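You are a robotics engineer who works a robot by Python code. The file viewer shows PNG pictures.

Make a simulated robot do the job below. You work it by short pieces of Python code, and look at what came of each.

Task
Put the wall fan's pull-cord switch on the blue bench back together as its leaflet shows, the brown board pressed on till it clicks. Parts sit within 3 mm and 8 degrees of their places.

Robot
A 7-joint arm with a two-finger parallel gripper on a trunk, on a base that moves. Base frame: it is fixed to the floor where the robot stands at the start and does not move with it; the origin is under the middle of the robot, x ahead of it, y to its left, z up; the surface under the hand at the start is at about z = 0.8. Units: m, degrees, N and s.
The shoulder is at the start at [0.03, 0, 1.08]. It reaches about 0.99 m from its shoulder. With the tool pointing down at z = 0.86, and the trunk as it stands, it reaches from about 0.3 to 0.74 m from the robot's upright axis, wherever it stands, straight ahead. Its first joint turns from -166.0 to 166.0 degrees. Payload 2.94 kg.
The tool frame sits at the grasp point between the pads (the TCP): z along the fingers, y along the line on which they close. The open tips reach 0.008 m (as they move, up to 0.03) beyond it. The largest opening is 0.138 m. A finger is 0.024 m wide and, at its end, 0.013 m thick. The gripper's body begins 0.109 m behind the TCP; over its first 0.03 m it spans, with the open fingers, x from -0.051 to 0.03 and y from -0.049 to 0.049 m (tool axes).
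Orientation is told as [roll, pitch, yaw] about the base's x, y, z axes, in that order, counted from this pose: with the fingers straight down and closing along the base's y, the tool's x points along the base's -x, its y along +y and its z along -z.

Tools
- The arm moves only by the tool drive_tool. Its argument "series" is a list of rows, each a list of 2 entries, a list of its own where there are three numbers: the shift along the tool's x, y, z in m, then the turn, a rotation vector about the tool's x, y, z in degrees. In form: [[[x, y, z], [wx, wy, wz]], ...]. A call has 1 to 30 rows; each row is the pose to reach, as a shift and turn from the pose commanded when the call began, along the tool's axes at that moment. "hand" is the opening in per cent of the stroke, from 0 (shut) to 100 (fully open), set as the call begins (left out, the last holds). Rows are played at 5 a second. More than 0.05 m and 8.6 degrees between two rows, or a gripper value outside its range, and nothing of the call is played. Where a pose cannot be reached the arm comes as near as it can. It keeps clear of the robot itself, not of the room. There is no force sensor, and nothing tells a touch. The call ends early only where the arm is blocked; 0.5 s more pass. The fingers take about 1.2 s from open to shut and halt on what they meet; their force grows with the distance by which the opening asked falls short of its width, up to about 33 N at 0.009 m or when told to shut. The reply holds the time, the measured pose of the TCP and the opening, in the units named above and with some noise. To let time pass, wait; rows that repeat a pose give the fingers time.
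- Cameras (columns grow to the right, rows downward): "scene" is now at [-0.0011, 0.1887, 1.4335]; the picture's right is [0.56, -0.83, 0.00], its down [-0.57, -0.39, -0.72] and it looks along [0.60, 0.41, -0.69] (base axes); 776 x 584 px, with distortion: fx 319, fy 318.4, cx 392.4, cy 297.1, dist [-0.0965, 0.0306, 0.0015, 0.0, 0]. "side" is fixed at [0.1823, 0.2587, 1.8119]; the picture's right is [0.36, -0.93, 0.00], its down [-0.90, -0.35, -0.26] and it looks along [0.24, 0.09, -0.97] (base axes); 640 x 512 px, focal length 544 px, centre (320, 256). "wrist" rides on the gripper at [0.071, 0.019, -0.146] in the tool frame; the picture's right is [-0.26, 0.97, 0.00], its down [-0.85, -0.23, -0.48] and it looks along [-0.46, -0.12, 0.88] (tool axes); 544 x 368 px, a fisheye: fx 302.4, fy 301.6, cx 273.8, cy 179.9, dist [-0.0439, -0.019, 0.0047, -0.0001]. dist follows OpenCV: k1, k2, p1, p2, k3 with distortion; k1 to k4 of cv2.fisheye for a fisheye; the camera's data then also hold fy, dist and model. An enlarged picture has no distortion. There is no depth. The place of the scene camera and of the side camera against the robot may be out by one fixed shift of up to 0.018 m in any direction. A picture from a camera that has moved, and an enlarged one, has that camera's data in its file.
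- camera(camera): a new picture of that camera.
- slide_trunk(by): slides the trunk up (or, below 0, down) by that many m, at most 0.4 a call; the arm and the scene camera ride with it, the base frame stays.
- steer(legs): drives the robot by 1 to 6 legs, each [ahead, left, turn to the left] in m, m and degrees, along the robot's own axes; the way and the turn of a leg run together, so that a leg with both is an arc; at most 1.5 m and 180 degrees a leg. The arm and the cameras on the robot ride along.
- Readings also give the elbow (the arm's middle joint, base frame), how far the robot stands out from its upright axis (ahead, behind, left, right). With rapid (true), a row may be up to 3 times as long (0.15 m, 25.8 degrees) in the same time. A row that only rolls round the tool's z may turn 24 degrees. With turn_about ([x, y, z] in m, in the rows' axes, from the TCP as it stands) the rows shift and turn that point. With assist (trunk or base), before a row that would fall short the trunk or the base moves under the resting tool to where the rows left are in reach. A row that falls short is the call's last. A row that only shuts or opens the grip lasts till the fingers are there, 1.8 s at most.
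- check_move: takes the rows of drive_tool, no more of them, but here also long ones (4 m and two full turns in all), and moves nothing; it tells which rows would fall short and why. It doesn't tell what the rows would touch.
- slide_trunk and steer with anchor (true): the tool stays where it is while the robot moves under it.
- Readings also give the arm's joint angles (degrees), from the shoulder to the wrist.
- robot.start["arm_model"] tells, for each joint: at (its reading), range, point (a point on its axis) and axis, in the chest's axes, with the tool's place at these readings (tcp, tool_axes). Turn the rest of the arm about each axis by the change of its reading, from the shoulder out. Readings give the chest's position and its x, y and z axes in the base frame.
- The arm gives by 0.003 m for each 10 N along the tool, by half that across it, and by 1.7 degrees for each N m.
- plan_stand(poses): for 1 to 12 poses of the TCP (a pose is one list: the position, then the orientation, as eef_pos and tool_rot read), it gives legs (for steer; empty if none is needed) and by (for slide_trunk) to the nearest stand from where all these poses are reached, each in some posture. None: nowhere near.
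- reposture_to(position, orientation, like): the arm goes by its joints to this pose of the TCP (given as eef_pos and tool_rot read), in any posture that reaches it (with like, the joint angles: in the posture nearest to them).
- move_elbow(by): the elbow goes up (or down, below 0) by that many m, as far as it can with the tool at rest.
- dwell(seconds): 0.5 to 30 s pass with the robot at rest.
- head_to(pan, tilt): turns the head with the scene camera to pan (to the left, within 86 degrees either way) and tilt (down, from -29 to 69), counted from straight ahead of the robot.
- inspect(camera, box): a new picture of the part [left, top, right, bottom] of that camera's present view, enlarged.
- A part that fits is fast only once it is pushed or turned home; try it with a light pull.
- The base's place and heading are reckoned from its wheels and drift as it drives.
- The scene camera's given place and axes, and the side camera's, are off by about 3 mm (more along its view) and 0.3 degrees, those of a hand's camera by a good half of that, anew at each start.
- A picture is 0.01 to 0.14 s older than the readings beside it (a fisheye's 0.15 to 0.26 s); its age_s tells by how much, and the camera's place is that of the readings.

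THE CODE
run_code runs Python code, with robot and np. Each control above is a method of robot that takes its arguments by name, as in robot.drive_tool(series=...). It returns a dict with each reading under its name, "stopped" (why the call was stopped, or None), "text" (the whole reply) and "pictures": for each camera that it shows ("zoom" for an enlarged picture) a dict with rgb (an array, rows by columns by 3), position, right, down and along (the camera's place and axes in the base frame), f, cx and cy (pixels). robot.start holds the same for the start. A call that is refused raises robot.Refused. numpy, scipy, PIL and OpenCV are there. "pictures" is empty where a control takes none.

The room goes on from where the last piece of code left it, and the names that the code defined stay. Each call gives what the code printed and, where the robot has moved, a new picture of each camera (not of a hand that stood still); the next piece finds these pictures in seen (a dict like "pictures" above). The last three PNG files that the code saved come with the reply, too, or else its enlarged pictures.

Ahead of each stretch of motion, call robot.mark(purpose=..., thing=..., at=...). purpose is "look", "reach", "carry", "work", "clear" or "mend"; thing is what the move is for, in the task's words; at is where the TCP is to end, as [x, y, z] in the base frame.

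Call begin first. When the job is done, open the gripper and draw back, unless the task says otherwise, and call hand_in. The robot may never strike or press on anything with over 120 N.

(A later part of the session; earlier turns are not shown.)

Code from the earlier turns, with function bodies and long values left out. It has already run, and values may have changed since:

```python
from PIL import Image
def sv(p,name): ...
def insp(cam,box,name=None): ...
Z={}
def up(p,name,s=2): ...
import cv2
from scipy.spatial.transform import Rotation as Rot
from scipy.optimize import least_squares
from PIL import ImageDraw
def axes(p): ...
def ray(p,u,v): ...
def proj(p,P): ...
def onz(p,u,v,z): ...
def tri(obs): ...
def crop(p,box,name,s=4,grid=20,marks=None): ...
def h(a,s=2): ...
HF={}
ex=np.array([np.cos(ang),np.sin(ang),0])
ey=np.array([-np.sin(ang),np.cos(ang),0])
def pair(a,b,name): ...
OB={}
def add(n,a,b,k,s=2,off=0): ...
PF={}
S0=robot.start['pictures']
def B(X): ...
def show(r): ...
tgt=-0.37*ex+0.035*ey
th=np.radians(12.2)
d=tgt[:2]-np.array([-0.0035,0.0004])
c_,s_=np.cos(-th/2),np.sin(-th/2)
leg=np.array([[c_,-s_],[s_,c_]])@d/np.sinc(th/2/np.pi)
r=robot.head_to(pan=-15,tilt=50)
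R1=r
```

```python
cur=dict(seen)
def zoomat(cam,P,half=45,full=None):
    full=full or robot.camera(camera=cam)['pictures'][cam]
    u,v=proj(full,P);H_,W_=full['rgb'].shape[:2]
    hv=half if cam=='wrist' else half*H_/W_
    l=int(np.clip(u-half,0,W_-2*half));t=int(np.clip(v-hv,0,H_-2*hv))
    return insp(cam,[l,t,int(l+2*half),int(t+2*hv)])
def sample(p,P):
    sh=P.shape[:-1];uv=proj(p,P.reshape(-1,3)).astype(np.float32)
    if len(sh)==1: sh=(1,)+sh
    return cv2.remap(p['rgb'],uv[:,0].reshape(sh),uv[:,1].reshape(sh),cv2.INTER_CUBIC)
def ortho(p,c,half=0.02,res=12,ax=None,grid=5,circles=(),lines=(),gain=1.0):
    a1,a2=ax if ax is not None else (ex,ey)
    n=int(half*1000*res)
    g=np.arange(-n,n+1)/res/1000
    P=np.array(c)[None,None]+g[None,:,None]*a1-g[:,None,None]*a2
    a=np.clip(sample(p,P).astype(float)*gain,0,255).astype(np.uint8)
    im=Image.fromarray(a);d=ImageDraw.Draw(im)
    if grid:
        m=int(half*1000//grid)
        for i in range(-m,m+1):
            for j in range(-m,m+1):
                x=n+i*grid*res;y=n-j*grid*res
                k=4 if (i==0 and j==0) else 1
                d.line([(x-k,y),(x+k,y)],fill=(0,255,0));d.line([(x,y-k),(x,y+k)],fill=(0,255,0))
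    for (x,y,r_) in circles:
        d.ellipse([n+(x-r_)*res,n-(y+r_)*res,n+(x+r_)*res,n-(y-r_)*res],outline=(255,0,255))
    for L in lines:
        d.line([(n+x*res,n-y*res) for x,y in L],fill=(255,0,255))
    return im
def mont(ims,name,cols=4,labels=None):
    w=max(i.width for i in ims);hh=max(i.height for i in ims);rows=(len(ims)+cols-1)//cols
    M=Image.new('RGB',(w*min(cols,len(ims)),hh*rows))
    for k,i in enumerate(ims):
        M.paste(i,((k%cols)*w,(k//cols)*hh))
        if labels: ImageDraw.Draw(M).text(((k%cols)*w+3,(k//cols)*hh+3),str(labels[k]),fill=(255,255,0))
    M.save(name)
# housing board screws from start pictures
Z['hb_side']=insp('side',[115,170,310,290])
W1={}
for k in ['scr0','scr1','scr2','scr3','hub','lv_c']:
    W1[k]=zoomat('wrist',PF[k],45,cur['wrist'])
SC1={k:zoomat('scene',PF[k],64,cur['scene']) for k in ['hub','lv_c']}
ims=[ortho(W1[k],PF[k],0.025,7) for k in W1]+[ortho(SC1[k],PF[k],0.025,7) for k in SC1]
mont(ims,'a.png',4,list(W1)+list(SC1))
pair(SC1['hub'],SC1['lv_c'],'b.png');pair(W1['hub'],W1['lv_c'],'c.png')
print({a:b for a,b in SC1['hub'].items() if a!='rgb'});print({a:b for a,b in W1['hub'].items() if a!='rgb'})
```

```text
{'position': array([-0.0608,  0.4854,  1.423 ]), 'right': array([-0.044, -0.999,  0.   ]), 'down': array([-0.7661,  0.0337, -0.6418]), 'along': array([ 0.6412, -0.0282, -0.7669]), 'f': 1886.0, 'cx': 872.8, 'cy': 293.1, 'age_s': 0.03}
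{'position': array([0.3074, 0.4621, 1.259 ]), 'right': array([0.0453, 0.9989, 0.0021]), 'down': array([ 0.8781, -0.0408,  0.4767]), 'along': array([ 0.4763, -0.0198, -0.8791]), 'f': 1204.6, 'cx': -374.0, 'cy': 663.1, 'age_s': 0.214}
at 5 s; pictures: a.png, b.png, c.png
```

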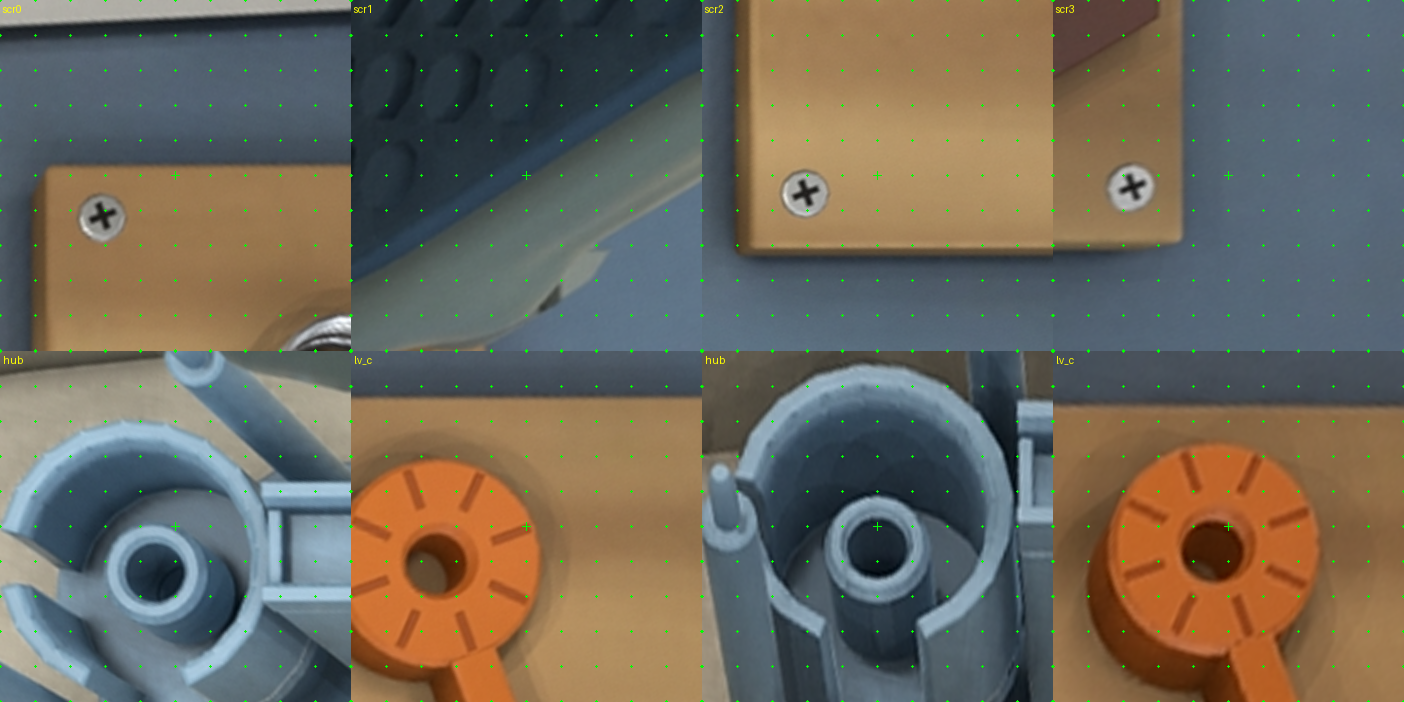

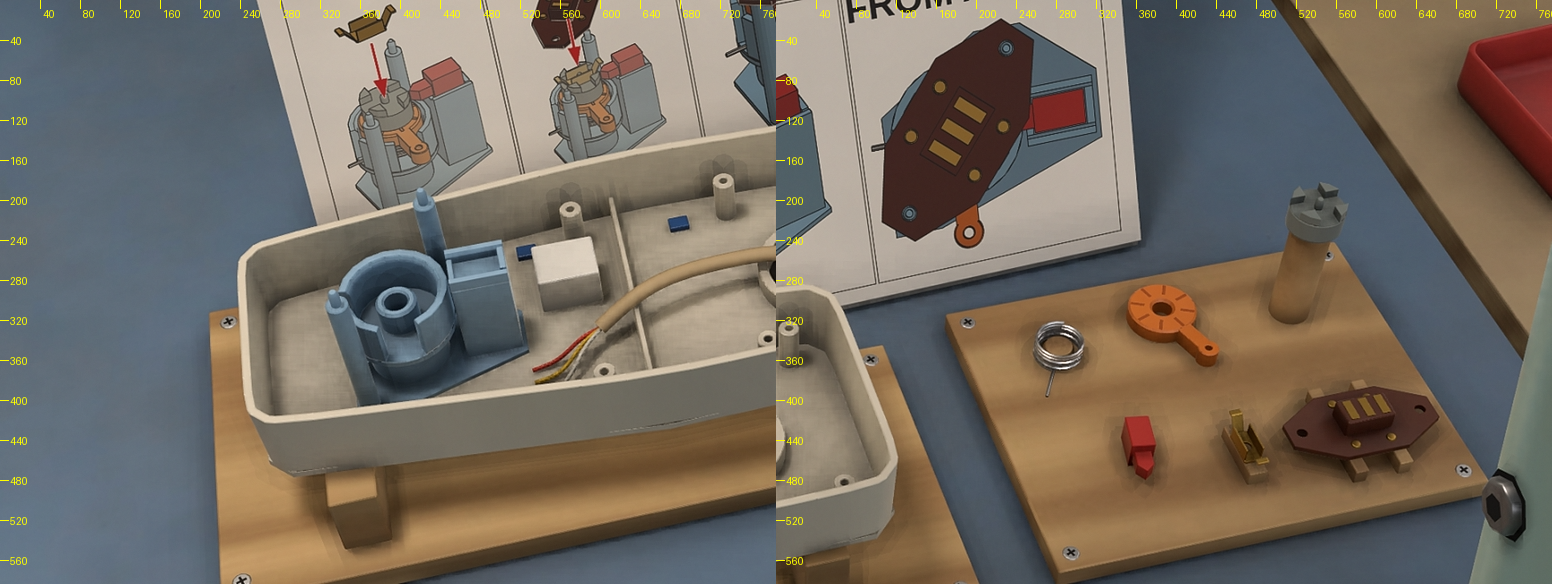

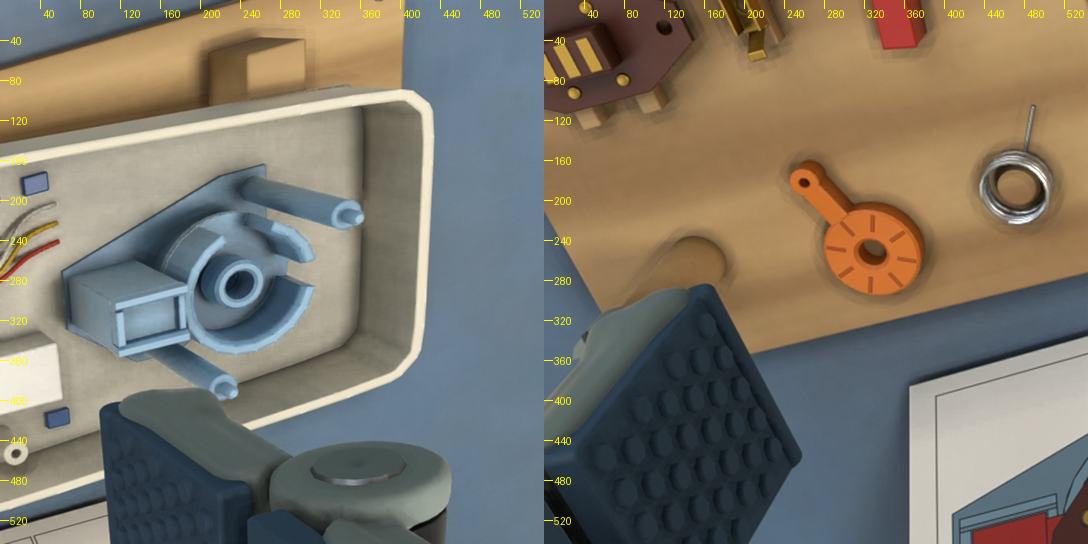

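```python
from scipy.ndimage import gaussian_filter, gaussian_filter1d, map_coordinates
def orthoarr(p,c,half,res):
    n=int(half*1000*res);g=np.arange(-n,n+1)/res/1000
    P=np.array(c)[None,None]+g[None,:,None]*ex+g[:,None,None]*ey
    return sample(p,P).astype(float),g
def find_screw(p,c,half=0.018):
    a,g=orthoarr(p,c,half,8)
    grey=a[...,2]-0.75*np.abs(a[...,0]-a[...,2])
    xx,yy=np.meshgrid(g,g)
    k=np.arange(-36,37)/8;rr=np.hypot(*np.meshgrid(k,k))
    T=np.where(rr<3.2,1.,0)-np.where(rr<1.2,1.,0);T=(T-T.mean()).astype(np.float32)
    sc=cv2.matchTemplate(grey.astype(np.float32),T,cv2.TM_CCOEFF_NORMED)
    j,i=np.unravel_index(sc.argmax(),sc.shape);x,y=g[i+36],g[j+36]
    L=a.mean(2)
    for it in range(4):
        m=np.hypot(xx-x,yy-y)<0.0024
        hi=np.percentile(L[m],85);lo=L[m].min()
        w=np.clip(hi-0.3*(hi-lo)-L,0,None)*m
        x,y=(w*xx).sum()/w.sum(),(w*yy).sum()/w.sum()
    return np.array(c)+x*ex+y*ey,sc.max()
def fit_circ(p,c,r,pol=0,win=0.8,arcs=None,iters=3,fixr=False,ch=None):
    # r, win in mm; pol +1: brighter outside
    c=np.array(c,float)
    th=np.radians(np.arange(0,360,3.))
    if arcs is not None: th=np.radians(np.concatenate([np.arange(a,b,2.) for a,b in arcs]))
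    for it in range(iters):
        rr=np.arange(r-win,r+win,0.02)
        D=np.cos(th)[:,None]*ex+np.sin(th)[:,None]*ey
        a=sample(p,c+D[:,None,:]*rr[None,:,None]/1000).astype(float)
        if ch is not None: a=(a@np.array(ch,float))[...,None]
        G=gaussian_filter1d(a,4,axis=1,order=1,mode='nearest')
        G=np.linalg.norm(G,axis=2) if pol==0 else pol*G.mean(2)
        k=G.argmax(1);w=G.max(1);re=rr[k];w=np.clip(w/np.median(w),0,1)*((k>1)&(k<len(rr)-2))
        f=lambda q:w*(re-(q[0]*np.cos(th)+q[1]*np.sin(th)+(r if fixr else q[2])))
        s=least_squares(f,[0,0,r],loss='cauchy',f_scale=0.08)
        c=c+(s.x[0]*ex+s.x[1]*ey)/1000
        if not fixr: r=s.x[2]
        win=max(0.4,win*0.7)
    return c,r,float(np.median(np.abs(s.fun)))
OBS=[]  # view,name,dircam(3),sigma(rad)
VIEW={}
def addobs(view,name,p,uv=None,P=None,sig=0.4):
    if uv is None: uv=proj(p,P)
    o,d=ray(p,*uv)
    if view not in VIEW: VIEW[view]=(np.array(p['position'],float),axes(p))
    global OBS
    OBS=[x for x in OBS if not(x[0]==view and x[1]==name)]
    f0={'si':544,'sc':319,'w':302}[view[:2] if view[0]=='s' else 'w']*6
    OBS.append((view,name,axes(p)@d,sig/f0))
for k,o in OB.items():
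    if k.startswith('scr') or k in('hub','lv_c'): continue
    addobs('side',k,o[0][0],o[0][1:],sig=0.8);addobs('scene0',k,o[1][0],o[1][1:],sig=0.8)
ims=[];lab=[]
def obs_screw(view,name,p,c):
    P,s=find_screw(p,c)
    if s>0.5: addobs(view,name,p,P=P)
    ims.append(ortho(p,P,0.006,12));lab.append('%s %s %.2f'%(view,name,s));return P
for k in ['scr0','scr1','scr2','scr3']:
    obs_screw('side',k,Z['ps'],PF[k]);obs_screw('scene0',k,Z['sp'],PF[k])
    if k!='scr1': obs_screw('w1',k,W1[k],PF[k]);obs_screw('scene1',k,SC1['lv_c'],PF[k])
def obs_circ(view,name,p,c,r,pol=0,half=None,**kw):
    P,rr,e=fit_circ(p,c,r,pol,**kw);addobs(view,name,p,P=P)
    half=half or r*1.3/1000
    ims.append(ortho(p,P,half,0.072/half,circles=[(0,0,rr)],grid=50));lab.append('%s %s %.2f %.2f'%(view,name,rr,e));return P
o2=lambda x,y:(x*ex+y*ey)/1000
obs_circ('side','hub',Z['h_side2'],PF['hub'],4.3,1);obs_circ('scene0','hub',Z['h_scene2'],PF['hub'],4.3,1)
obs_circ('w1','hub',W1['hub'],PF['hub']+o2(-3,-6.6),4.3,1);obs_circ('scene1','hub',SC1['hub'],PF['hub']+o2(0,-3),4.3,1)
for v,p,o in [('side',Z['p_side1'],o2(0,0)),('scene0',Z['p_scene1'],o2(0,0)),('w1',W1['lv_c'],o2(-13,-5.3)),('scene1',SC1['lv_c'],o2(-2,-3.2))]:
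    obs_circ(v,'lv_hole',p,PF['lv_c']+o-[0,0,.001],4.3,1)
mont(ims,'a.png',8,lab)
```

```text
at 5 s; pictures: a.png
```

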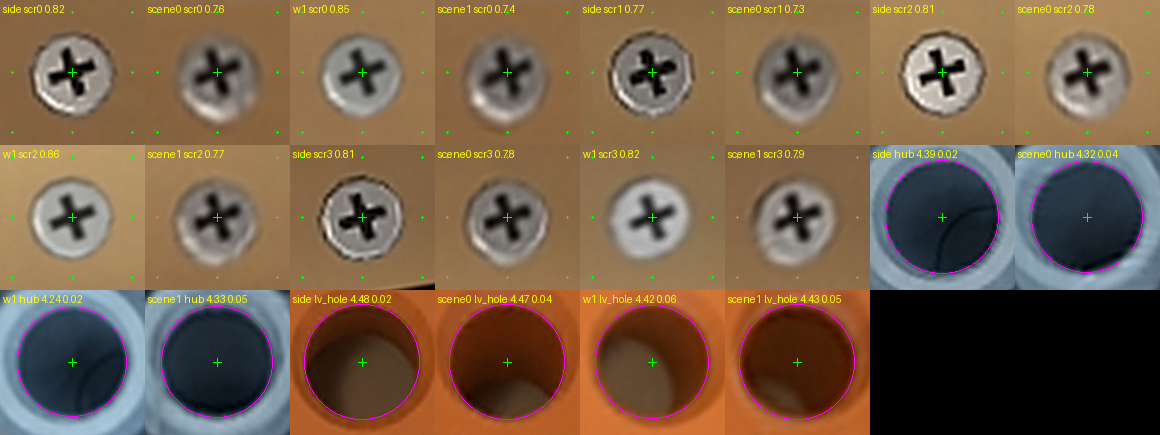

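```python
ims=[];lab=[]
LM=dict(PF);LM['lv_hole']=PF['lv_c']-[0,0,.001]
sc0={'hs0':('sh',(47,670)),'hs1':('sh',(1388,1123)),'hs2':('sp',(155,139))}
for k,(pn,uv) in sc0.items():
    LM[k]=onz(Z[pn],*h(uv),0.819);obs_screw('scene0',k,Z[pn],LM[k])
    obs_screw('side',k,zoomat('side',LM[k],53,cur['side']),LM[k])
    obs_screw('scene1',k,zoomat('scene',LM[k],64,cur['scene']),LM[k])
    obs_screw('w1',k,zoomat('wrist',LM[k],45,cur['wrist']),LM[k])
mont(ims,'a.png',8,lab)
bs=[(838,364),(1098,440),(1378,521),(657,624),(932,712),(1230,805)]
X,e=tri([(Z['sh'],*h(bs[0])),(Z['hs'],505,152)]);print(X,e)
zb=X[2]
ims=[];lab=[]
for i,uv in enumerate(bs):
    k='b%d'%i;LM[k]=onz(Z['sh'],*h(uv),zb)
    for v,p in [('scene0',Z['sh']),('side',Z['hb_side']),('scene1',zoomat('scene',LM[k],64,cur['scene'])),('w1',zoomat('wrist',LM[k],45,cur['wrist']))]:
        Z[v+k]=p
        ims.append(ortho(p,LM[k],0.015,5));lab.append(v+k)
mont(ims,'b.png',8,lab)
```

```text
[0.4513 0.5833 0.8725] [0.78, 0.78]
at 5 s; pictures: a.png, b.png
```

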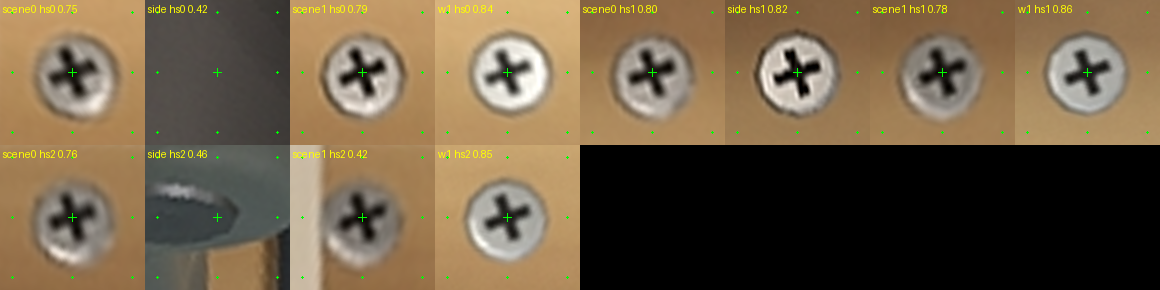

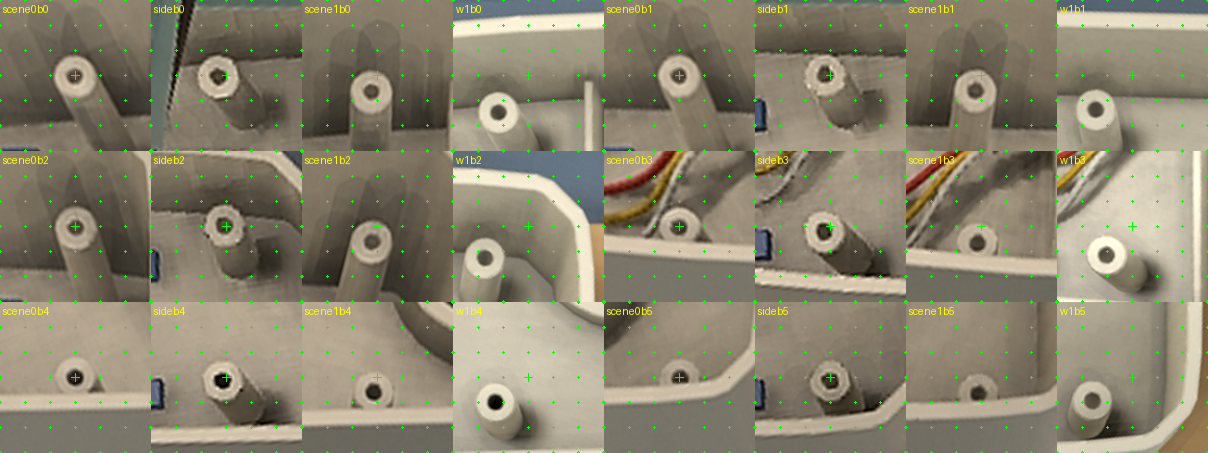

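```python
ims=[];lab=[]
offs={'scene0':[(0,0)]*6,'side':[(-1.5,0),(-.5,.3),(-.5,0),(-.6,-1),(-.8,-.8),(0,-.8)],'scene1':[(-1.2,-3.2),(-1.2,-3),(-1.1,-3.1),(-.8,-3.4),(-.8,-3.1),(-.6,-3.2)],'w1':[(-6,-7.3),(-7.3,-6.8),(-8.7,-6.3),(-5.2,-5.7),(-6.5,-5),(-8,-4.8)]}
for i in range(6):
    k='b%d'%i
    for v in offs:
        p=Z[v+k]
        if v=='side': p=zoomat('side',LM[k],53,cur['side'])
        obs_circ(v,k,p,LM[k]+o2(*offs[v][i]),1.6,1,half=0.005,win=0.7)
obs_screw('side','hs0',Z['hs'],LM['hs0'])
mont(ims,'a.png',8,lab)
from scipy.sparse import lil_matrix
MOUNT=np.zeros(6);VC={}
WSIG={}
def wpose(pos,A,q,extra=None):
    # A rows: right,down,along ; q: t(cam frame), w(cam frame)
    pos=pos+A.T@q[:3];A=(A.T@Rot.from_rotvec(q[3:]).as_matrix()).T
    if extra is not None:
        pos=pos+extra[:3];A=(Rot.from_rotvec(extra[3:]).as_matrix()@A.T).T
    return pos,A
def bundle(verbose=True):
    global MOUNT
    cnt={}
    for o in OBS: cnt[o[1]]=cnt.get(o[1],0)+1
    names=[n for n in cnt if cnt[n]>=2];ob=[o for o in OBS if cnt[o[1]]>=2]
    views=sorted({o[0] for o in ob})
    for n in names:
        if n not in LM:
            A_=np.zeros((3,3));b_=np.zeros(3)
            for o in ob:
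                if o[1]==n:
                    d=VIEW[o[0]][1].T@o[2];M=np.eye(3)-np.outer(d,d);A_+=M;b_+=M@VIEW[o[0]][0]
            LM[n]=np.linalg.solve(A_,b_)
    ni={n:i for i,n in enumerate(names)};vi={v:i for i,v in enumerate(views)}
    x0=np.concatenate([MOUNT]+[VC.get(v,np.zeros(6)) for v in views]+[LM[n] for n in names])
    nv=len(views);oi=np.array([ni[o[1]] for o in ob]);ov=np.array([vi[o[0]] for o in ob]);od=np.array([o[2] for o in ob]);sg=np.array([o[3] for o in ob])
    e1=np.cross(od,[0,1,0]);e1/=np.linalg.norm(e1,axis=1)[:,None];e2=np.cross(od,e1)
    scr=[ni[n] for n in names if n.startswith('scr') or n.startswith('hs')];bos=[ni[n] for n in names if n in['b%d'%i for i in range(6)]]
    def f(x):
        q=x[:6];V=x[6:6+6*nv].reshape(nv,6);X=x[6+6*nv:].reshape(-1,3)
        PS=[];AS=[];pri=[q[:3]/0.002,q[3:]/np.radians(0.2)]
        for v,e in zip(views,V):
            w=v[0]=='w'
            pos,A=wpose(*VIEW[v],q if w else np.zeros(6),e);PS.append(pos);AS.append(A)
            sp,sr=WSIG.get(v,(0.0003,0.05)) if w else (0.015,0.6)
            pri+=[e[:3]/sp,e[3:]/np.radians(sr)]
        PS=np.array(PS);AS=np.array(AS)
        c=np.einsum('nij,nj->ni',AS[ov],X[oi]-PS[ov]);c/=np.linalg.norm(c,axis=1)[:,None]
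        r_=np.stack([(c*e1).sum(1)/sg,(c*e2).sum(1)/sg],1)
        pri+=[(X[scr,2]-X[scr,2].mean())/0.0001,(X[bos,2]-X[bos,2].mean())/0.0001]
        return np.concatenate([r_.ravel()]+pri)
    s=least_squares(f,x0,x_scale=0.001,loss='soft_l1',f_scale=2.0)
    x=s.x;MOUNT=x[:6].copy()
    for v in views: VC[v]=x[6+6*vi[v]:12+6*vi[v]].copy()
    for n in names: LM[n]=x[6+6*nv+3*ni[n]:][:3].copy()
    res=np.hypot(*s.fun[:2*len(ob)].reshape(-1,2).T)
    C=np.linalg.inv(s.jac.T@s.jac);sd=np.sqrt(np.diag(C))
    if verbose:
        print('mount',MOUNT[:3]*1e3,np.degrees(MOUNT[3:]),'sd',sd[:3]*1e3,np.degrees(sd[3:6]))
        for v in views: print(v,VC[v][:3]*1e3,np.degrees(VC[v][3:]),'rms',round(float(np.sqrt((res[ov==vi[v]]**2).mean())),2))
        print('bad',[(o[0],o[1],round(float(r_),1)) for o,r_ in zip(ob,res) if r_>3])
    return {n:sd[6+6*nv+3*ni[n]:][:3]*1e3 for n in names}
SD=bundle()
for k in ['hub','scr0','scr1','scr2','scr3','hs0','hs1','sp_top','lv_hole']: print(k,LM[k],SD[k])
```

```text
mount [-0.2224  0.4924 -0.1447] [-0.0935 -0.1463 -0.0021] sd [1.9616 1.9761 1.9828] [0.1297 0.1114 0.1597]
scene0 [-8.6674  0.6673 -6.1704] [-0.2238 -0.2165  0.3698] rms 0.62
scene1 [-8.3433  7.1173 -7.7079] [-0.2942 -0.2154  0.1715] rms 1.08
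side [-3.3571  5.9631 -6.8952] [-0.1914 -0.0709  0.23  ] rms 0.32
w1 [ 0.0079 -0.0054  0.0081] [-0.0079 -0.0053 -0.004 ] rms 0.88
bad []
hub [0.3932 0.6507 0.8697] [2.9289 4.2225 7.8074]
scr0 [0.5309 0.382  0.8039] [5.0115 2.571  8.997 ]
scr1 [0.5683 0.2097 0.804 ] [5.7007 5.0939 8.9968]
scr2 [0.3983 0.3534 0.8038] [2.9971 2.806  8.9969]
scr3 [0.4356 0.1811 0.804 ] [3.5922 5.5299 8.9965]
hs0 [0.3139 0.711  0.804 ] [2.4036 5.2412 8.9963]
hs1 [0.3813 0.4003 0.8041] [2.7842 2.3013 8.9964]
sp_top [0.5095 0.3441 0.8122] [4.6771 2.9964 8.9035]
lv_hole [0.5294 0.2947 0.81  ] [4.993  3.7001 8.8924]
at 5 s; pictures: a.png
```

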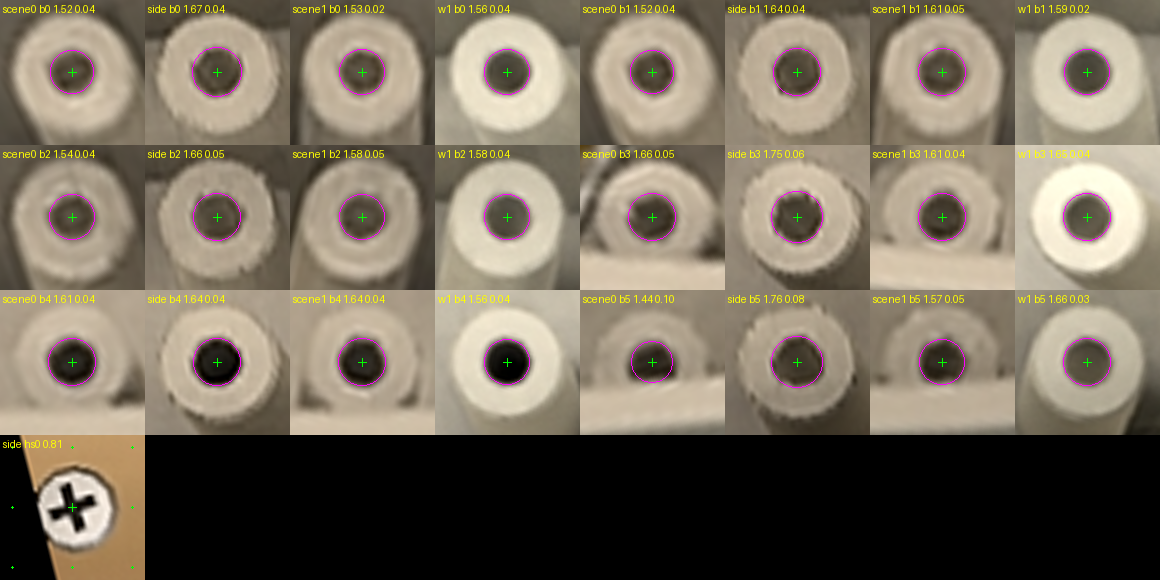

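```python
R0=np.diag([-1.,1,-1])
def Rt(rpy): return Rot.from_euler('xyz',rpy,degrees=True).as_matrix()@R0
def rpy_of(R): return Rot.from_matrix(R@R0.T).as_euler('xyz',degrees=True)
pc=np.array([0.38305,0.4584,1.11455]);Rc=Rt([-0.1,0,12.6])
LOG=[]
def rows_for(poses):
    return [[(Rc.T@(p-pc)).round(6).tolist(),np.degrees(Rot.from_matrix(Rc.T@R).as_rotvec()).round(4).tolist()] for p,R in poses]
def plan(wps,v=0.2,w=36,blend=0.03,nmin=2,acc=0.35):
    # wps: list of (pos, rpy); smooth path and eased timing
    P=[pc]+[np.array(a,float) for a,b in wps]
    E=[rpy_of(Rc)]+[np.array(b if np.ndim(b) else [0,0,b],float) for a,b in wps]
    Q=np.hstack([np.array(P),np.array(E)])
    seg=np.maximum(np.linalg.norm(np.diff(Q[:,:3],axis=0),axis=1)/v,np.linalg.norm(np.diff(Q[:,3:],axis=0),axis=1)/w)+1e-6
    s=np.r_[0,np.cumsum(seg)];T=s[-1]
    n=600;ss=np.linspace(0,T,n+1);D=np.stack([np.interp(ss,s,Q[:,i]) for i in range(6)],1)
    if len(wps)>1:
        k=int(min(blend/v,seg[0],seg[-1])/T*n)
        if k>1:
            pad=np.vstack([2*D[0]-D[k:0:-1],D,2*D[-1]-D[-2:-k-2:-1]])
            D=np.stack([np.convolve(pad[:,i],np.ones(2*k+1)/(2*k+1),'valid') for i in range(6)],1)
    ta=min(acc*2,T);Tt=T+ta;N=max(nmin,int(np.ceil(Tt*5)))
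    t=np.linspace(0,Tt,2001);vel=np.clip(np.minimum(t,Tt-t)/ta,0,1);vel=vel*vel*(3-2*vel);u=np.cumsum(vel);u/=u[-1]
    uu=np.interp(np.linspace(0,Tt,N+1)[1:],t,u)*T
    X=np.stack([np.interp(uu,ss,D[:,i]) for i in range(6)],1)
    return [(x[:3],Rt(x[3:])) for x in X]
def play(poses,hand=None):
    global pc,Rc,last
    assert len(poses)<=30,len(poses)
    kw={} if hand is None else {'hand':float(hand)}
    r=robot.drive_tool(series=rows_for(poses),**kw)
    pc,Rc=poses[-1][0].copy(),poses[-1][1].copy();last=r
    LOG.append((pc.copy(),rpy_of(Rc),r['eef_pos'],r['tool_rot'],r['gripper_width'],r['time']))
    print('t',r['time'],'stopped',r['stopped'],'eef',r['eef_pos'],r['tool_rot'],'w',r['gripper_width'],'err mm',((np.array(r['eef_pos'])-pc)*1e3).round(1),'j',r['joint angles'],'chest z',r['chest position'][2])
    if r['stopped']: print(r['text'])
    return r
def go(wps,hand=None,**kw): return play(plan(wps,**kw),hand)
def grip(hand): return play([(pc.copy(),Rc.copy())],hand)
ps=plan([([0.5095,0.343,0.93],-2.2)])
print(len(ps),robot.check_move(series=rows_for(ps))['text'])
robot.mark(purpose='reach',thing='spring',at=[0.5095,0.343,0.84])
r=play(ps,hand=24)
```

```text
10 every row is in reach
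t 7.7 stopped None eef [0.5087, 0.3418, 0.9299] [0.4, 0.1, -2.2] w 0.0329 err mm [-0.8 -1.2 -0.1] j [6.0, 31.9, -15.1, 93.0, 10.0, 56.5, -9.7] chest z 1.0795
at 8 s; pictures: scene, wrist, side
```

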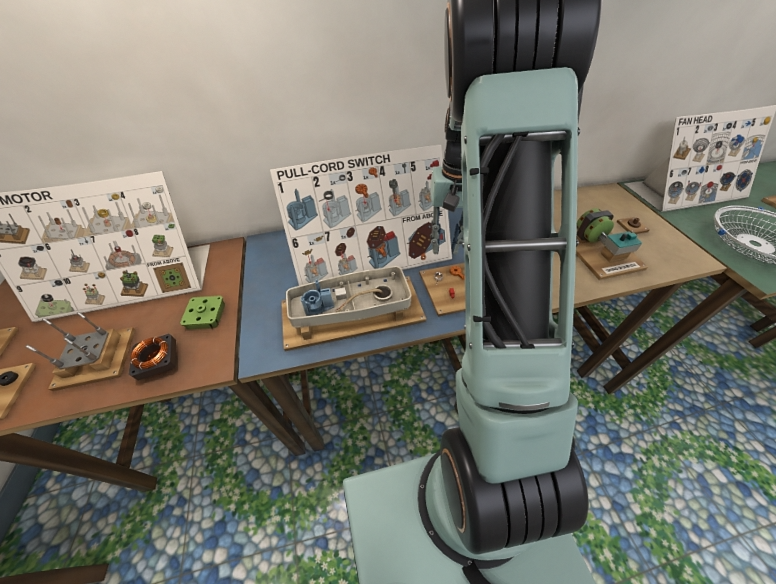

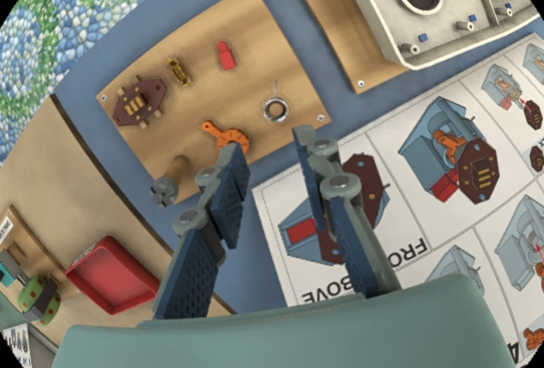

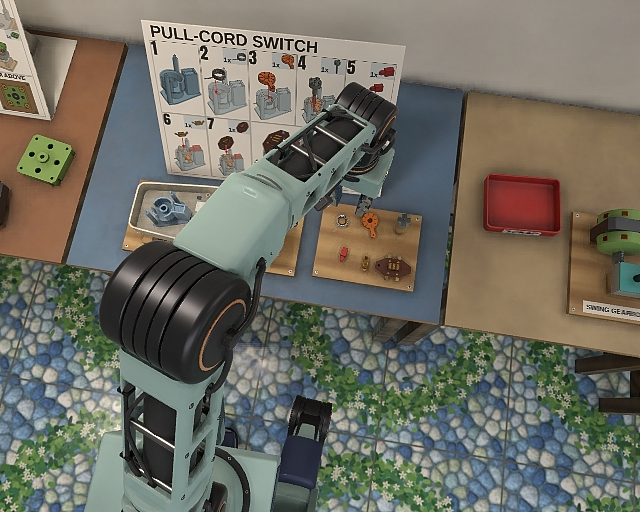

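```python
def fix(p,view=None):
    q=dict(p);w=view is None or view[0]=='w'
    pos,A=wpose(np.array(p['position'],float),axes(p),MOUNT if w else np.zeros(6),VC.get(view))
    q['position']=pos;q['right'],q['down'],q['along']=A;return q
def addobs_fixed(view,name,p,pf,P,sig=0.4): addobs(view,name,p,uv=proj(pf,P),sig=sig)
WP={}
def addview(view,names=None,skip=(),half=0.004,out='a.png'):
    full=robot.camera(camera='wrist')['pictures']['wrist'];WP[view]={'full':full}
    ims=[];lab=[]
    for k in names or ['scr0','scr1','scr2','scr3','hs0','hs1','hs2']+['b%d'%i for i in range(6)]:
        if k in skip: continue
        c=(LM[k]-full['position'])@axes(full).T
        if c[2]<0.03: continue
        u,v=proj(fix(full,view),LM[k])
        if not(12<u<532 and 8<v<300): continue
        p=zoomat('wrist',LM[k],45,full);pf=fix(p,view);WP[view][k]=p
        if k[0]=='b':
            a,g=orthoarr(pf,LM[k],half+0.003,8);kk=np.arange(-24,25)/8;rr=np.hypot(*np.meshgrid(kk,kk))
            T=np.where(rr<1.6,0.,1).astype(np.float32)
            sc=cv2.matchTemplate(a.mean(2).astype(np.float32),T,cv2.TM_CCOEFF_NORMED);j,i=np.unravel_index(sc.argmax(),sc.shape);s=sc.max()
            P,r_,e=fit_circ(pf,LM[k]+g[i+24]*ex+g[j+24]*ey,1.6,1,win=0.6);ok=s>0.8 and abs(r_-1.58)<0.2
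        else:
            P,s=find_screw(pf,LM[k],half+0.005);ok=s>0.68
        if ok: addobs_fixed(view,k,p,pf,P)
        ims.append(ortho(pf,P,0.005,12));lab.append('%s %.2f %s'%(k,s,ok))
    if ims and out: mont(ims,out,8,lab)
    print(lab)
addview('w2',half=0.009)
SD=bundle()
for k in ['hub','scr0','scr1','scr2','scr3','hs0','hs1','sp_top','lv_hole']: print(k,LM[k],SD[k])
T2=dict(last)
Z['w2_f']=insp('wrist',[205,90,345,230]);crop(Z['w2_f'],(0,0,544,544),'b.png',2,40)
Z['s2_f']=insp('side',[310,175,385,235]);crop(Z['s2_f'],(0,0,640,512),'c.png',2,40)
```

```text
['scr0 0.84 True', 'scr1 0.56 False', 'scr3 0.82 True', 'hs2 0.84 True', 'b0 0.92 True', 'b1 0.94 True', 'b2 0.93 True']
mount [-0.2324  0.5789 -0.1201] [ 0.0406 -0.1068  0.0071] sd [1.6968 1.744  1.9002] [0.1075 0.0882 0.1425]
scene0 [-8.124   0.7595 -6.3895] [-0.207  -0.153   0.4011] rms 0.58
scene1 [-8.1146  7.1395 -7.7405] [-0.305  -0.1649  0.1786] rms 1.13
side [-1.9192  6.1094 -7.6413] [-0.1829  0.0474  0.2466] rms 0.31
w1 [0.0093 0.0051 0.0053] [-0.0552 -0.0105 -0.0018] rms 1.23
w2 [-0.0022 -0.0106  0.0032] [ 0.0503  0.0019 -0.0018] rms 0.73
bad []
hub [0.3923 0.6505 0.87  ] [2.0804 1.999  2.0954]
scr0 [0.5295 0.3821 0.8045] [1.9466 1.8452 2.1304]
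scr1 [0.5669 0.2102 0.8046] [1.9229 1.8058 2.1297]
scr2 [0.3972 0.3536 0.8045] [1.7568 1.7226 2.1305]
scr3 [0.4345 0.1816 0.8046] [1.7223 1.6734 2.1273]
hs0 [0.313  0.7106 0.8046] [2.1727 2.0764 2.1289]
hs1 [0.3803 0.4004 0.8047] [1.781  1.7473 2.1303]
sp_top [0.5082 0.3443 0.8127] [1.9417 1.8169 2.3426]
lv_hole [0.5281 0.295  0.8104] [1.874  1.7912 2.1448]
at 8 s; pictures: a.png, b.png, c.png
```

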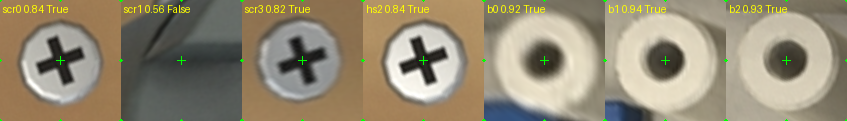

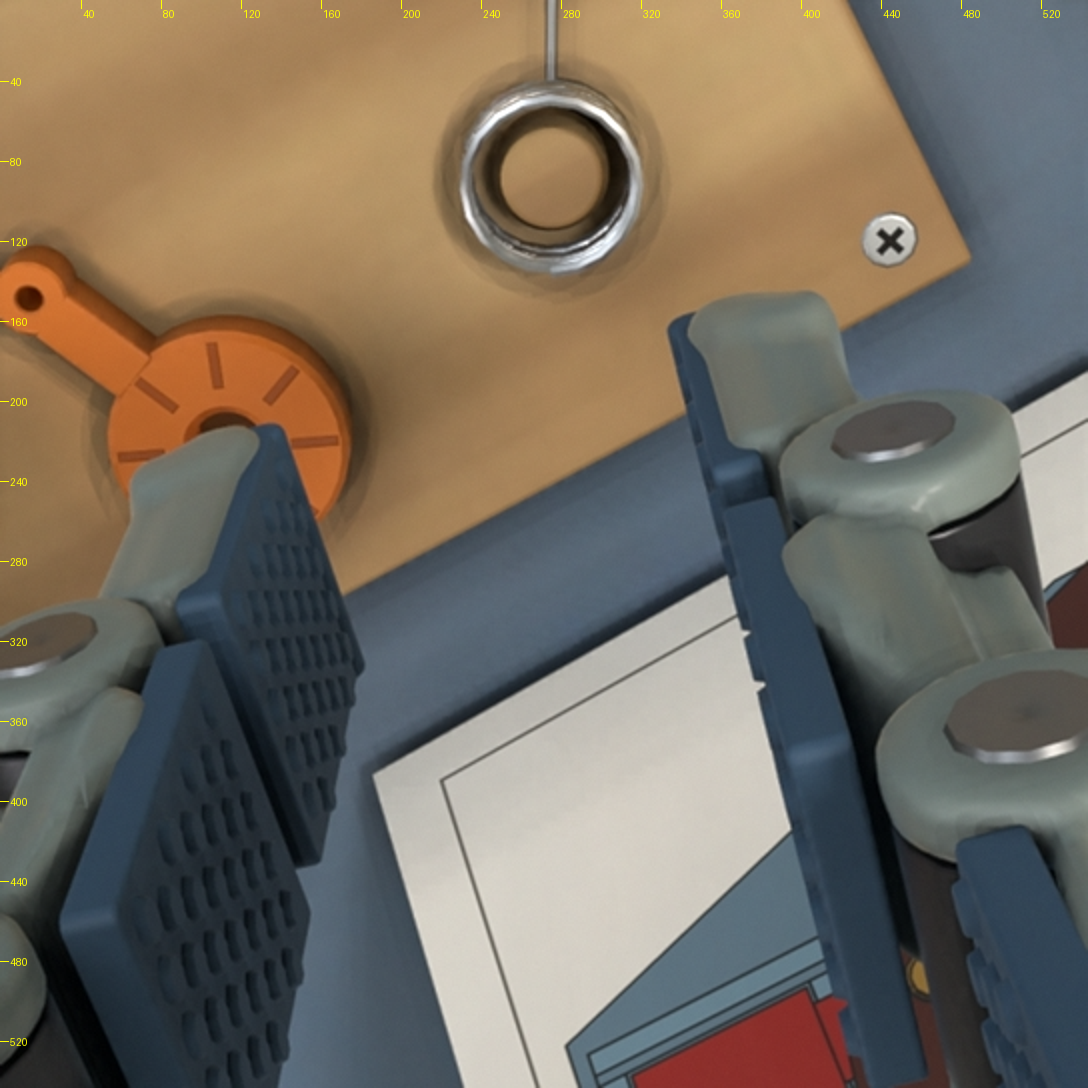

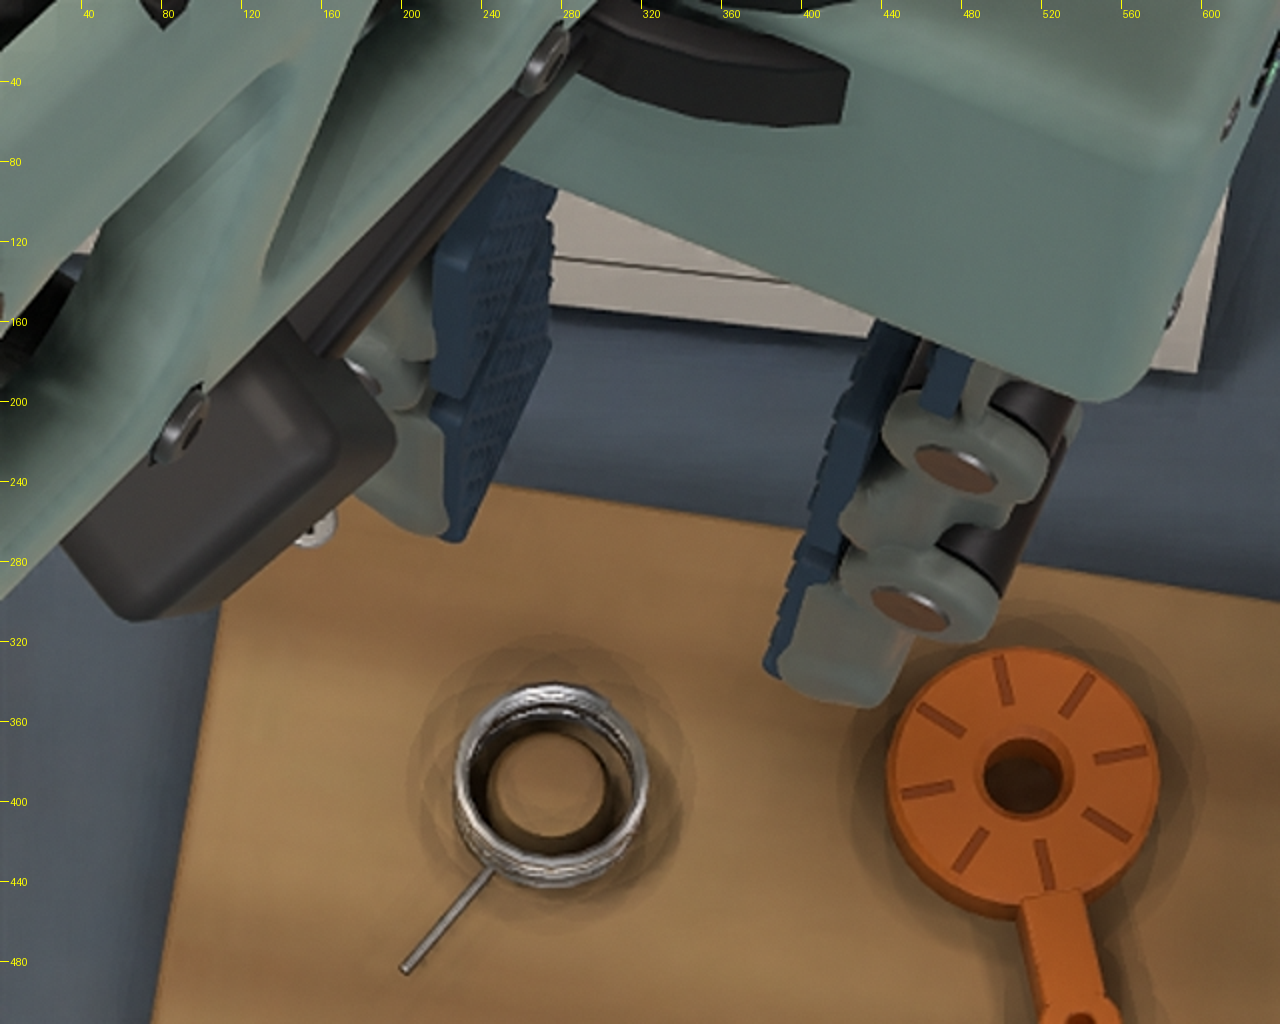

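```python
for r_,p in [(robot.start,S0['wrist']),(R1,W1['hub']),(T2,WP['w2']['full'])]:
    R=Rt(r_['tool_rot']);print(R.T@(p['position']-np.array(r_['eef_pos']))*1e3,(axes(p)@R).round(4).tolist())
# nominal mount rotation: 15 deg about z, tilt
def mountA(az,tilt):
    a=np.radians(az);t=np.radians(tilt)
    right=np.array([-np.sin(a),np.cos(a),0]);out=np.array([np.cos(a),np.sin(a),0])
    along=-out*np.sin(t)+np.array([0,0,np.cos(t)]);return np.array([right,np.cross(along,right),along])
AM=mountA(15.2,28.42);print(AM)
pw=fix(Z['w2_f'],'w2');ps_=fix(Z['s2_f'],'side')
Rr=Rt(T2['tool_rot']);pr=np.array(T2['eef_pos'])
for n,a,b in [('+y tip near',(668,325),(463,541)),('-y tip near',(277,425),(763,663)),('+y pad top near',(714,470),(463,410)),('-y cap2',(40,645),(910,609)),('-y padtop near',(217,606),(797,553))]:
    X,e=tri([(pw,*h(a)),(ps_,*h(b))]);print(n,(Rr.T@(X-pr)*1e3).round(1),e)
def ontool(p,uv,R,t,axis,val):
    o,d=ray(p,*uv);o=R.T@(o-t);d=R.T@d;return (o+d*(val/1e3-o[axis])/d[axis])*1e3
print(ontool(pw,h((277,425)),Rr,pr,1,-16.5),ontool(pw,h((364,667)),Rr,pr,1,-16.5),ontool(pw,h((320,862)),Rr,pr,1,-16.5),ontool(pw,h((217,606)),Rr,pr,1,-16.5))
print(ontool(ps_,h((463,541)),Rr,pr,1,16.5),ontool(ps_,h((551,347)),Rr,pr,1,16.5))
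for k in ['sp_top','sp_peg','sp_leg','sp_leg0','lv_c','lv_h','pw_fr','pw_fr_b','ct_h','bd_h1','rt_pin']: print(k,LM.get(k))
```

```text
[  71.2      18.8457 -145.7331] [[-0.2627, 0.9649, -0.0027], [-0.8485, -0.2323, -0.4755], [-0.4594, -0.1226, 0.8797]]
[  73.0158   19.6551 -144.5345] [[-0.2621, 0.965, -0.0038], [-0.8481, -0.2322, -0.4763], [-0.4605, -0.1217, 0.8793]]
[  70.2979   19.041  -145.5481] [[-0.2621, 0.965, 0.0002], [-0.8491, -0.2305, -0.4752], [-0.4585, -0.1247, 0.8799]]
[[-0.2622  0.965   0.    ]
 [-0.8487 -0.2306 -0.4759]
 [-0.4593 -0.1248  0.8795]]
+y tip near [ 6.8 13.3 38.5] [0.16, 0.16]
-y tip near [  8.8 -20.9  32.6] [0.31, 0.31]
+y pad top near [ 5.7 15.1  6. ] [0.62, 0.62]
-y cap2 [ 10.  -34.5  -3.6] [0.05, 0.05]
-y padtop near [  8.5 -21.9  -1.4] [0.13, 0.13]
[ 15.7801 -16.5     12.9771] [ -6.2181 -16.5     13.9233] [ -3.8348 -16.5    -19.1297] [ 16.7502 -16.5    -20.5998]
[-3.9269 16.5    68.5103] [-28.1771  16.5     68.3609]
sp_top [0.5082 0.3443 0.8127]
sp_peg [0.508  0.3445 0.809 ]
sp_leg [0.4831 0.3521 0.8043]
sp_leg0 [0.4976 0.3471 0.8046]
lv_c [0.5286 0.2908 0.825 ]
lv_h [0.5024 0.2788 0.8116]
pw_fr [0.442  0.3131 0.8178]
pw_fr_b [0.4424 0.3132 0.8043]
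ct_h [0.4445 0.2735 0.8121]
bd_h1 [0.4498 0.2489 0.8134]
rt_pin [0.5313 0.2357 0.8712]
at 8 s; pictures: none, as the robot has not moved
```

```python
ref=Z['w2_f']
RS=[]
for i in range(3):
    r=robot.dwell(seconds=0.5);p=insp('wrist',[205,90,345,230])
    R=Rt(r['tool_rot'])
    sh=cv2.phaseCorrelate(ref['rgb'][:140,200:500].mean(2),p['rgb'][:140,200:500].mean(2))[0]
    RS.append((r,p))
    print(r['eef_pos'],r['tool_rot'],r['gripper_width'],p['position'],p['right'],p['along'],np.round(sh,2),r['chest position'],r['robot x, y, heading'])
print(T2['eef_pos'],ref['position'],ref['right'],ref['along'],T2['pictures'].keys())
```

```text
[0.5093, 0.3423, 0.9306] [0.3, 0.0, -2.1] 0.0329 [0.4392 0.3628 1.0768] [0.2979 0.9546 0.006 ] [ 0.4538 -0.1362 -0.8807] [ 0.91 -4.41] [-0.0411, 0.3753, 1.0795] [-0.0427, 0.3742, 12.6]
[0.5093, 0.3423, 0.9306] [0.3, 0.0, -2.1] 0.0329 [0.4392 0.3628 1.0769] [0.2979 0.9546 0.0059] [ 0.4538 -0.1362 -0.8807] [ 0.91 -4.46] [-0.0411, 0.3753, 1.0795] [-0.0427, 0.3742, 12.6]
[0.5093, 0.3423, 0.9306] [0.3, 0.0, -2.1] 0.0329 [0.4392 0.3628 1.0769] [0.2979 0.9546 0.0059] [ 0.4537 -0.1362 -0.8807] [ 0.89 -4.39] [-0.0411, 0.3753, 1.0795] [-0.0427, 0.3742, 12.6]
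[0.5087, 0.3418, 0.9299] [0.4394 0.3625 1.0757] [0.299  0.9542 0.0061] [ 0.4521 -0.136  -0.8815] dict_keys([])
at 9 s; pictures: scene, wrist, side, 094_zoom.png, 096_zoom.png, 098_zoom.png
```

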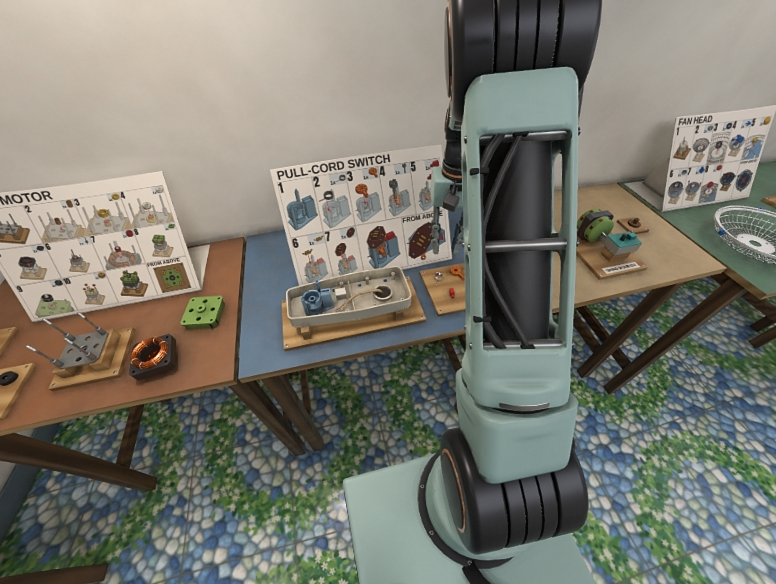

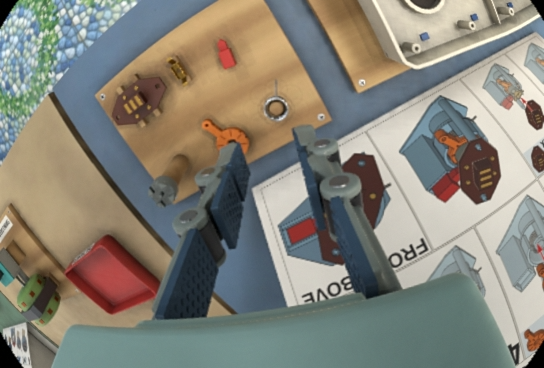

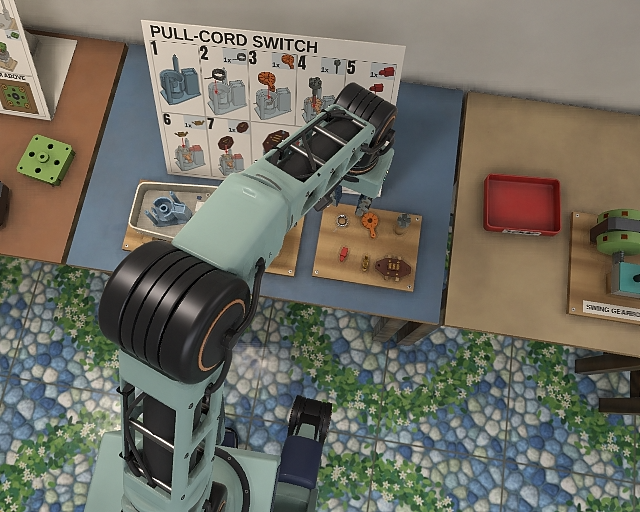

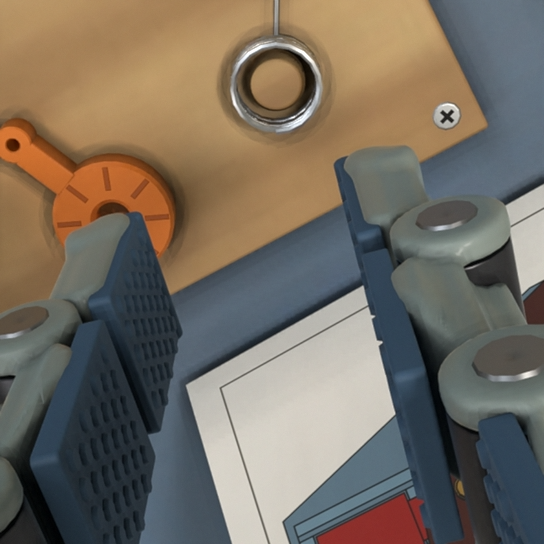

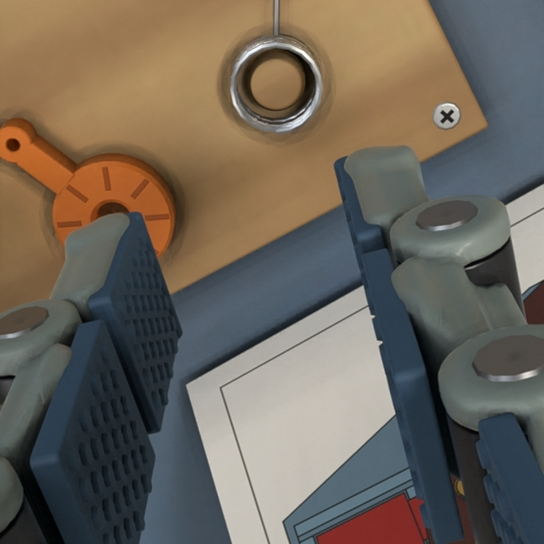

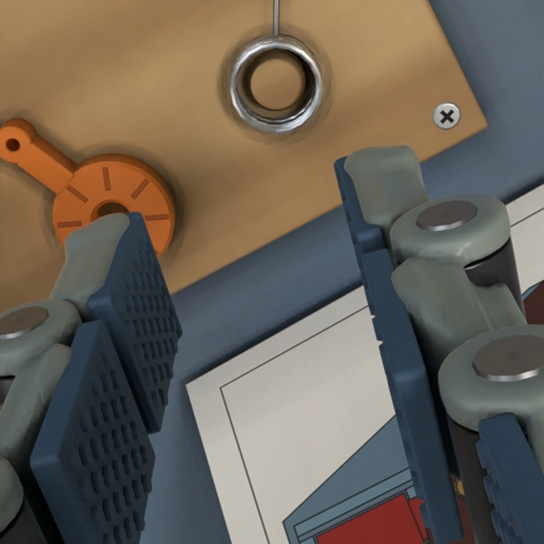

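```python
OBS=[o for o in OBS if o[0]!='w2'];VIEW.pop('w2');VC.pop('w2')
class DD(dict):
    def get(self,k,d=None): return dict.get(self,k,(0.0007,0.1))
WSIG=DD()
addview('w2',half=0.005,out=None);SD=bundle()
T2=RS[-1][0];Z['w2_f']=RS[-1][1]
Z['s2_f']=insp('side',[310,175,385,235])
Z['sc2_f']=insp('scene',[415,225,485,285]);crop(Z['sc2_f'],(0,0,Z['sc2_f']['rgb'].shape[1],Z['sc2_f']['rgb'].shape[0]),'a.png',2,40)
print({a:b for a,b in Z['sc2_f'].items() if a!='rgb'})
```

```text
['scr0 0.83 True', 'scr1 0.50 False', 'scr3 0.81 True', 'hs2 0.84 True', 'b0 0.93 True', 'b1 0.95 True', 'b2 0.93 True']
mount [-0.8112  0.4519 -0.3619] [-0.0365 -0.0764 -0.003 ] sd [1.9051 1.8656 1.9462] [0.1266 0.1103 0.153 ]
scene0 [-3.8319  4.094  -8.042 ] [-0.2376 -0.1855  0.3769] rms 0.6
scene1 [-2.8101  6.3052 -9.6544] [-0.3287 -0.2047  0.1572] rms 1.1
side [ -0.8814   8.6405 -14.4861] [-0.2208 -0.0191  0.2313] rms 0.3
w1 [ 0.2441 -0.047   0.3425] [-0.0977 -0.0009 -0.0353] rms 1.15
w2 [-0.2271  0.0066 -0.2723] [ 0.0704 -0.0255  0.0264] rms 0.67
bad []
{'position': array([-0.0608,  0.4854,  1.423 ]), 'right': array([-0.0441, -0.999 ,  0.    ]), 'down': array([-0.7662,  0.0338, -0.6418]), 'along': array([ 0.6411, -0.0283, -0.7669]), 'f': 3042.4, 'cx': -167.5, 'cy': 698.9, 'age_s': 0.045}
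at 9 s; pictures: a.png
```

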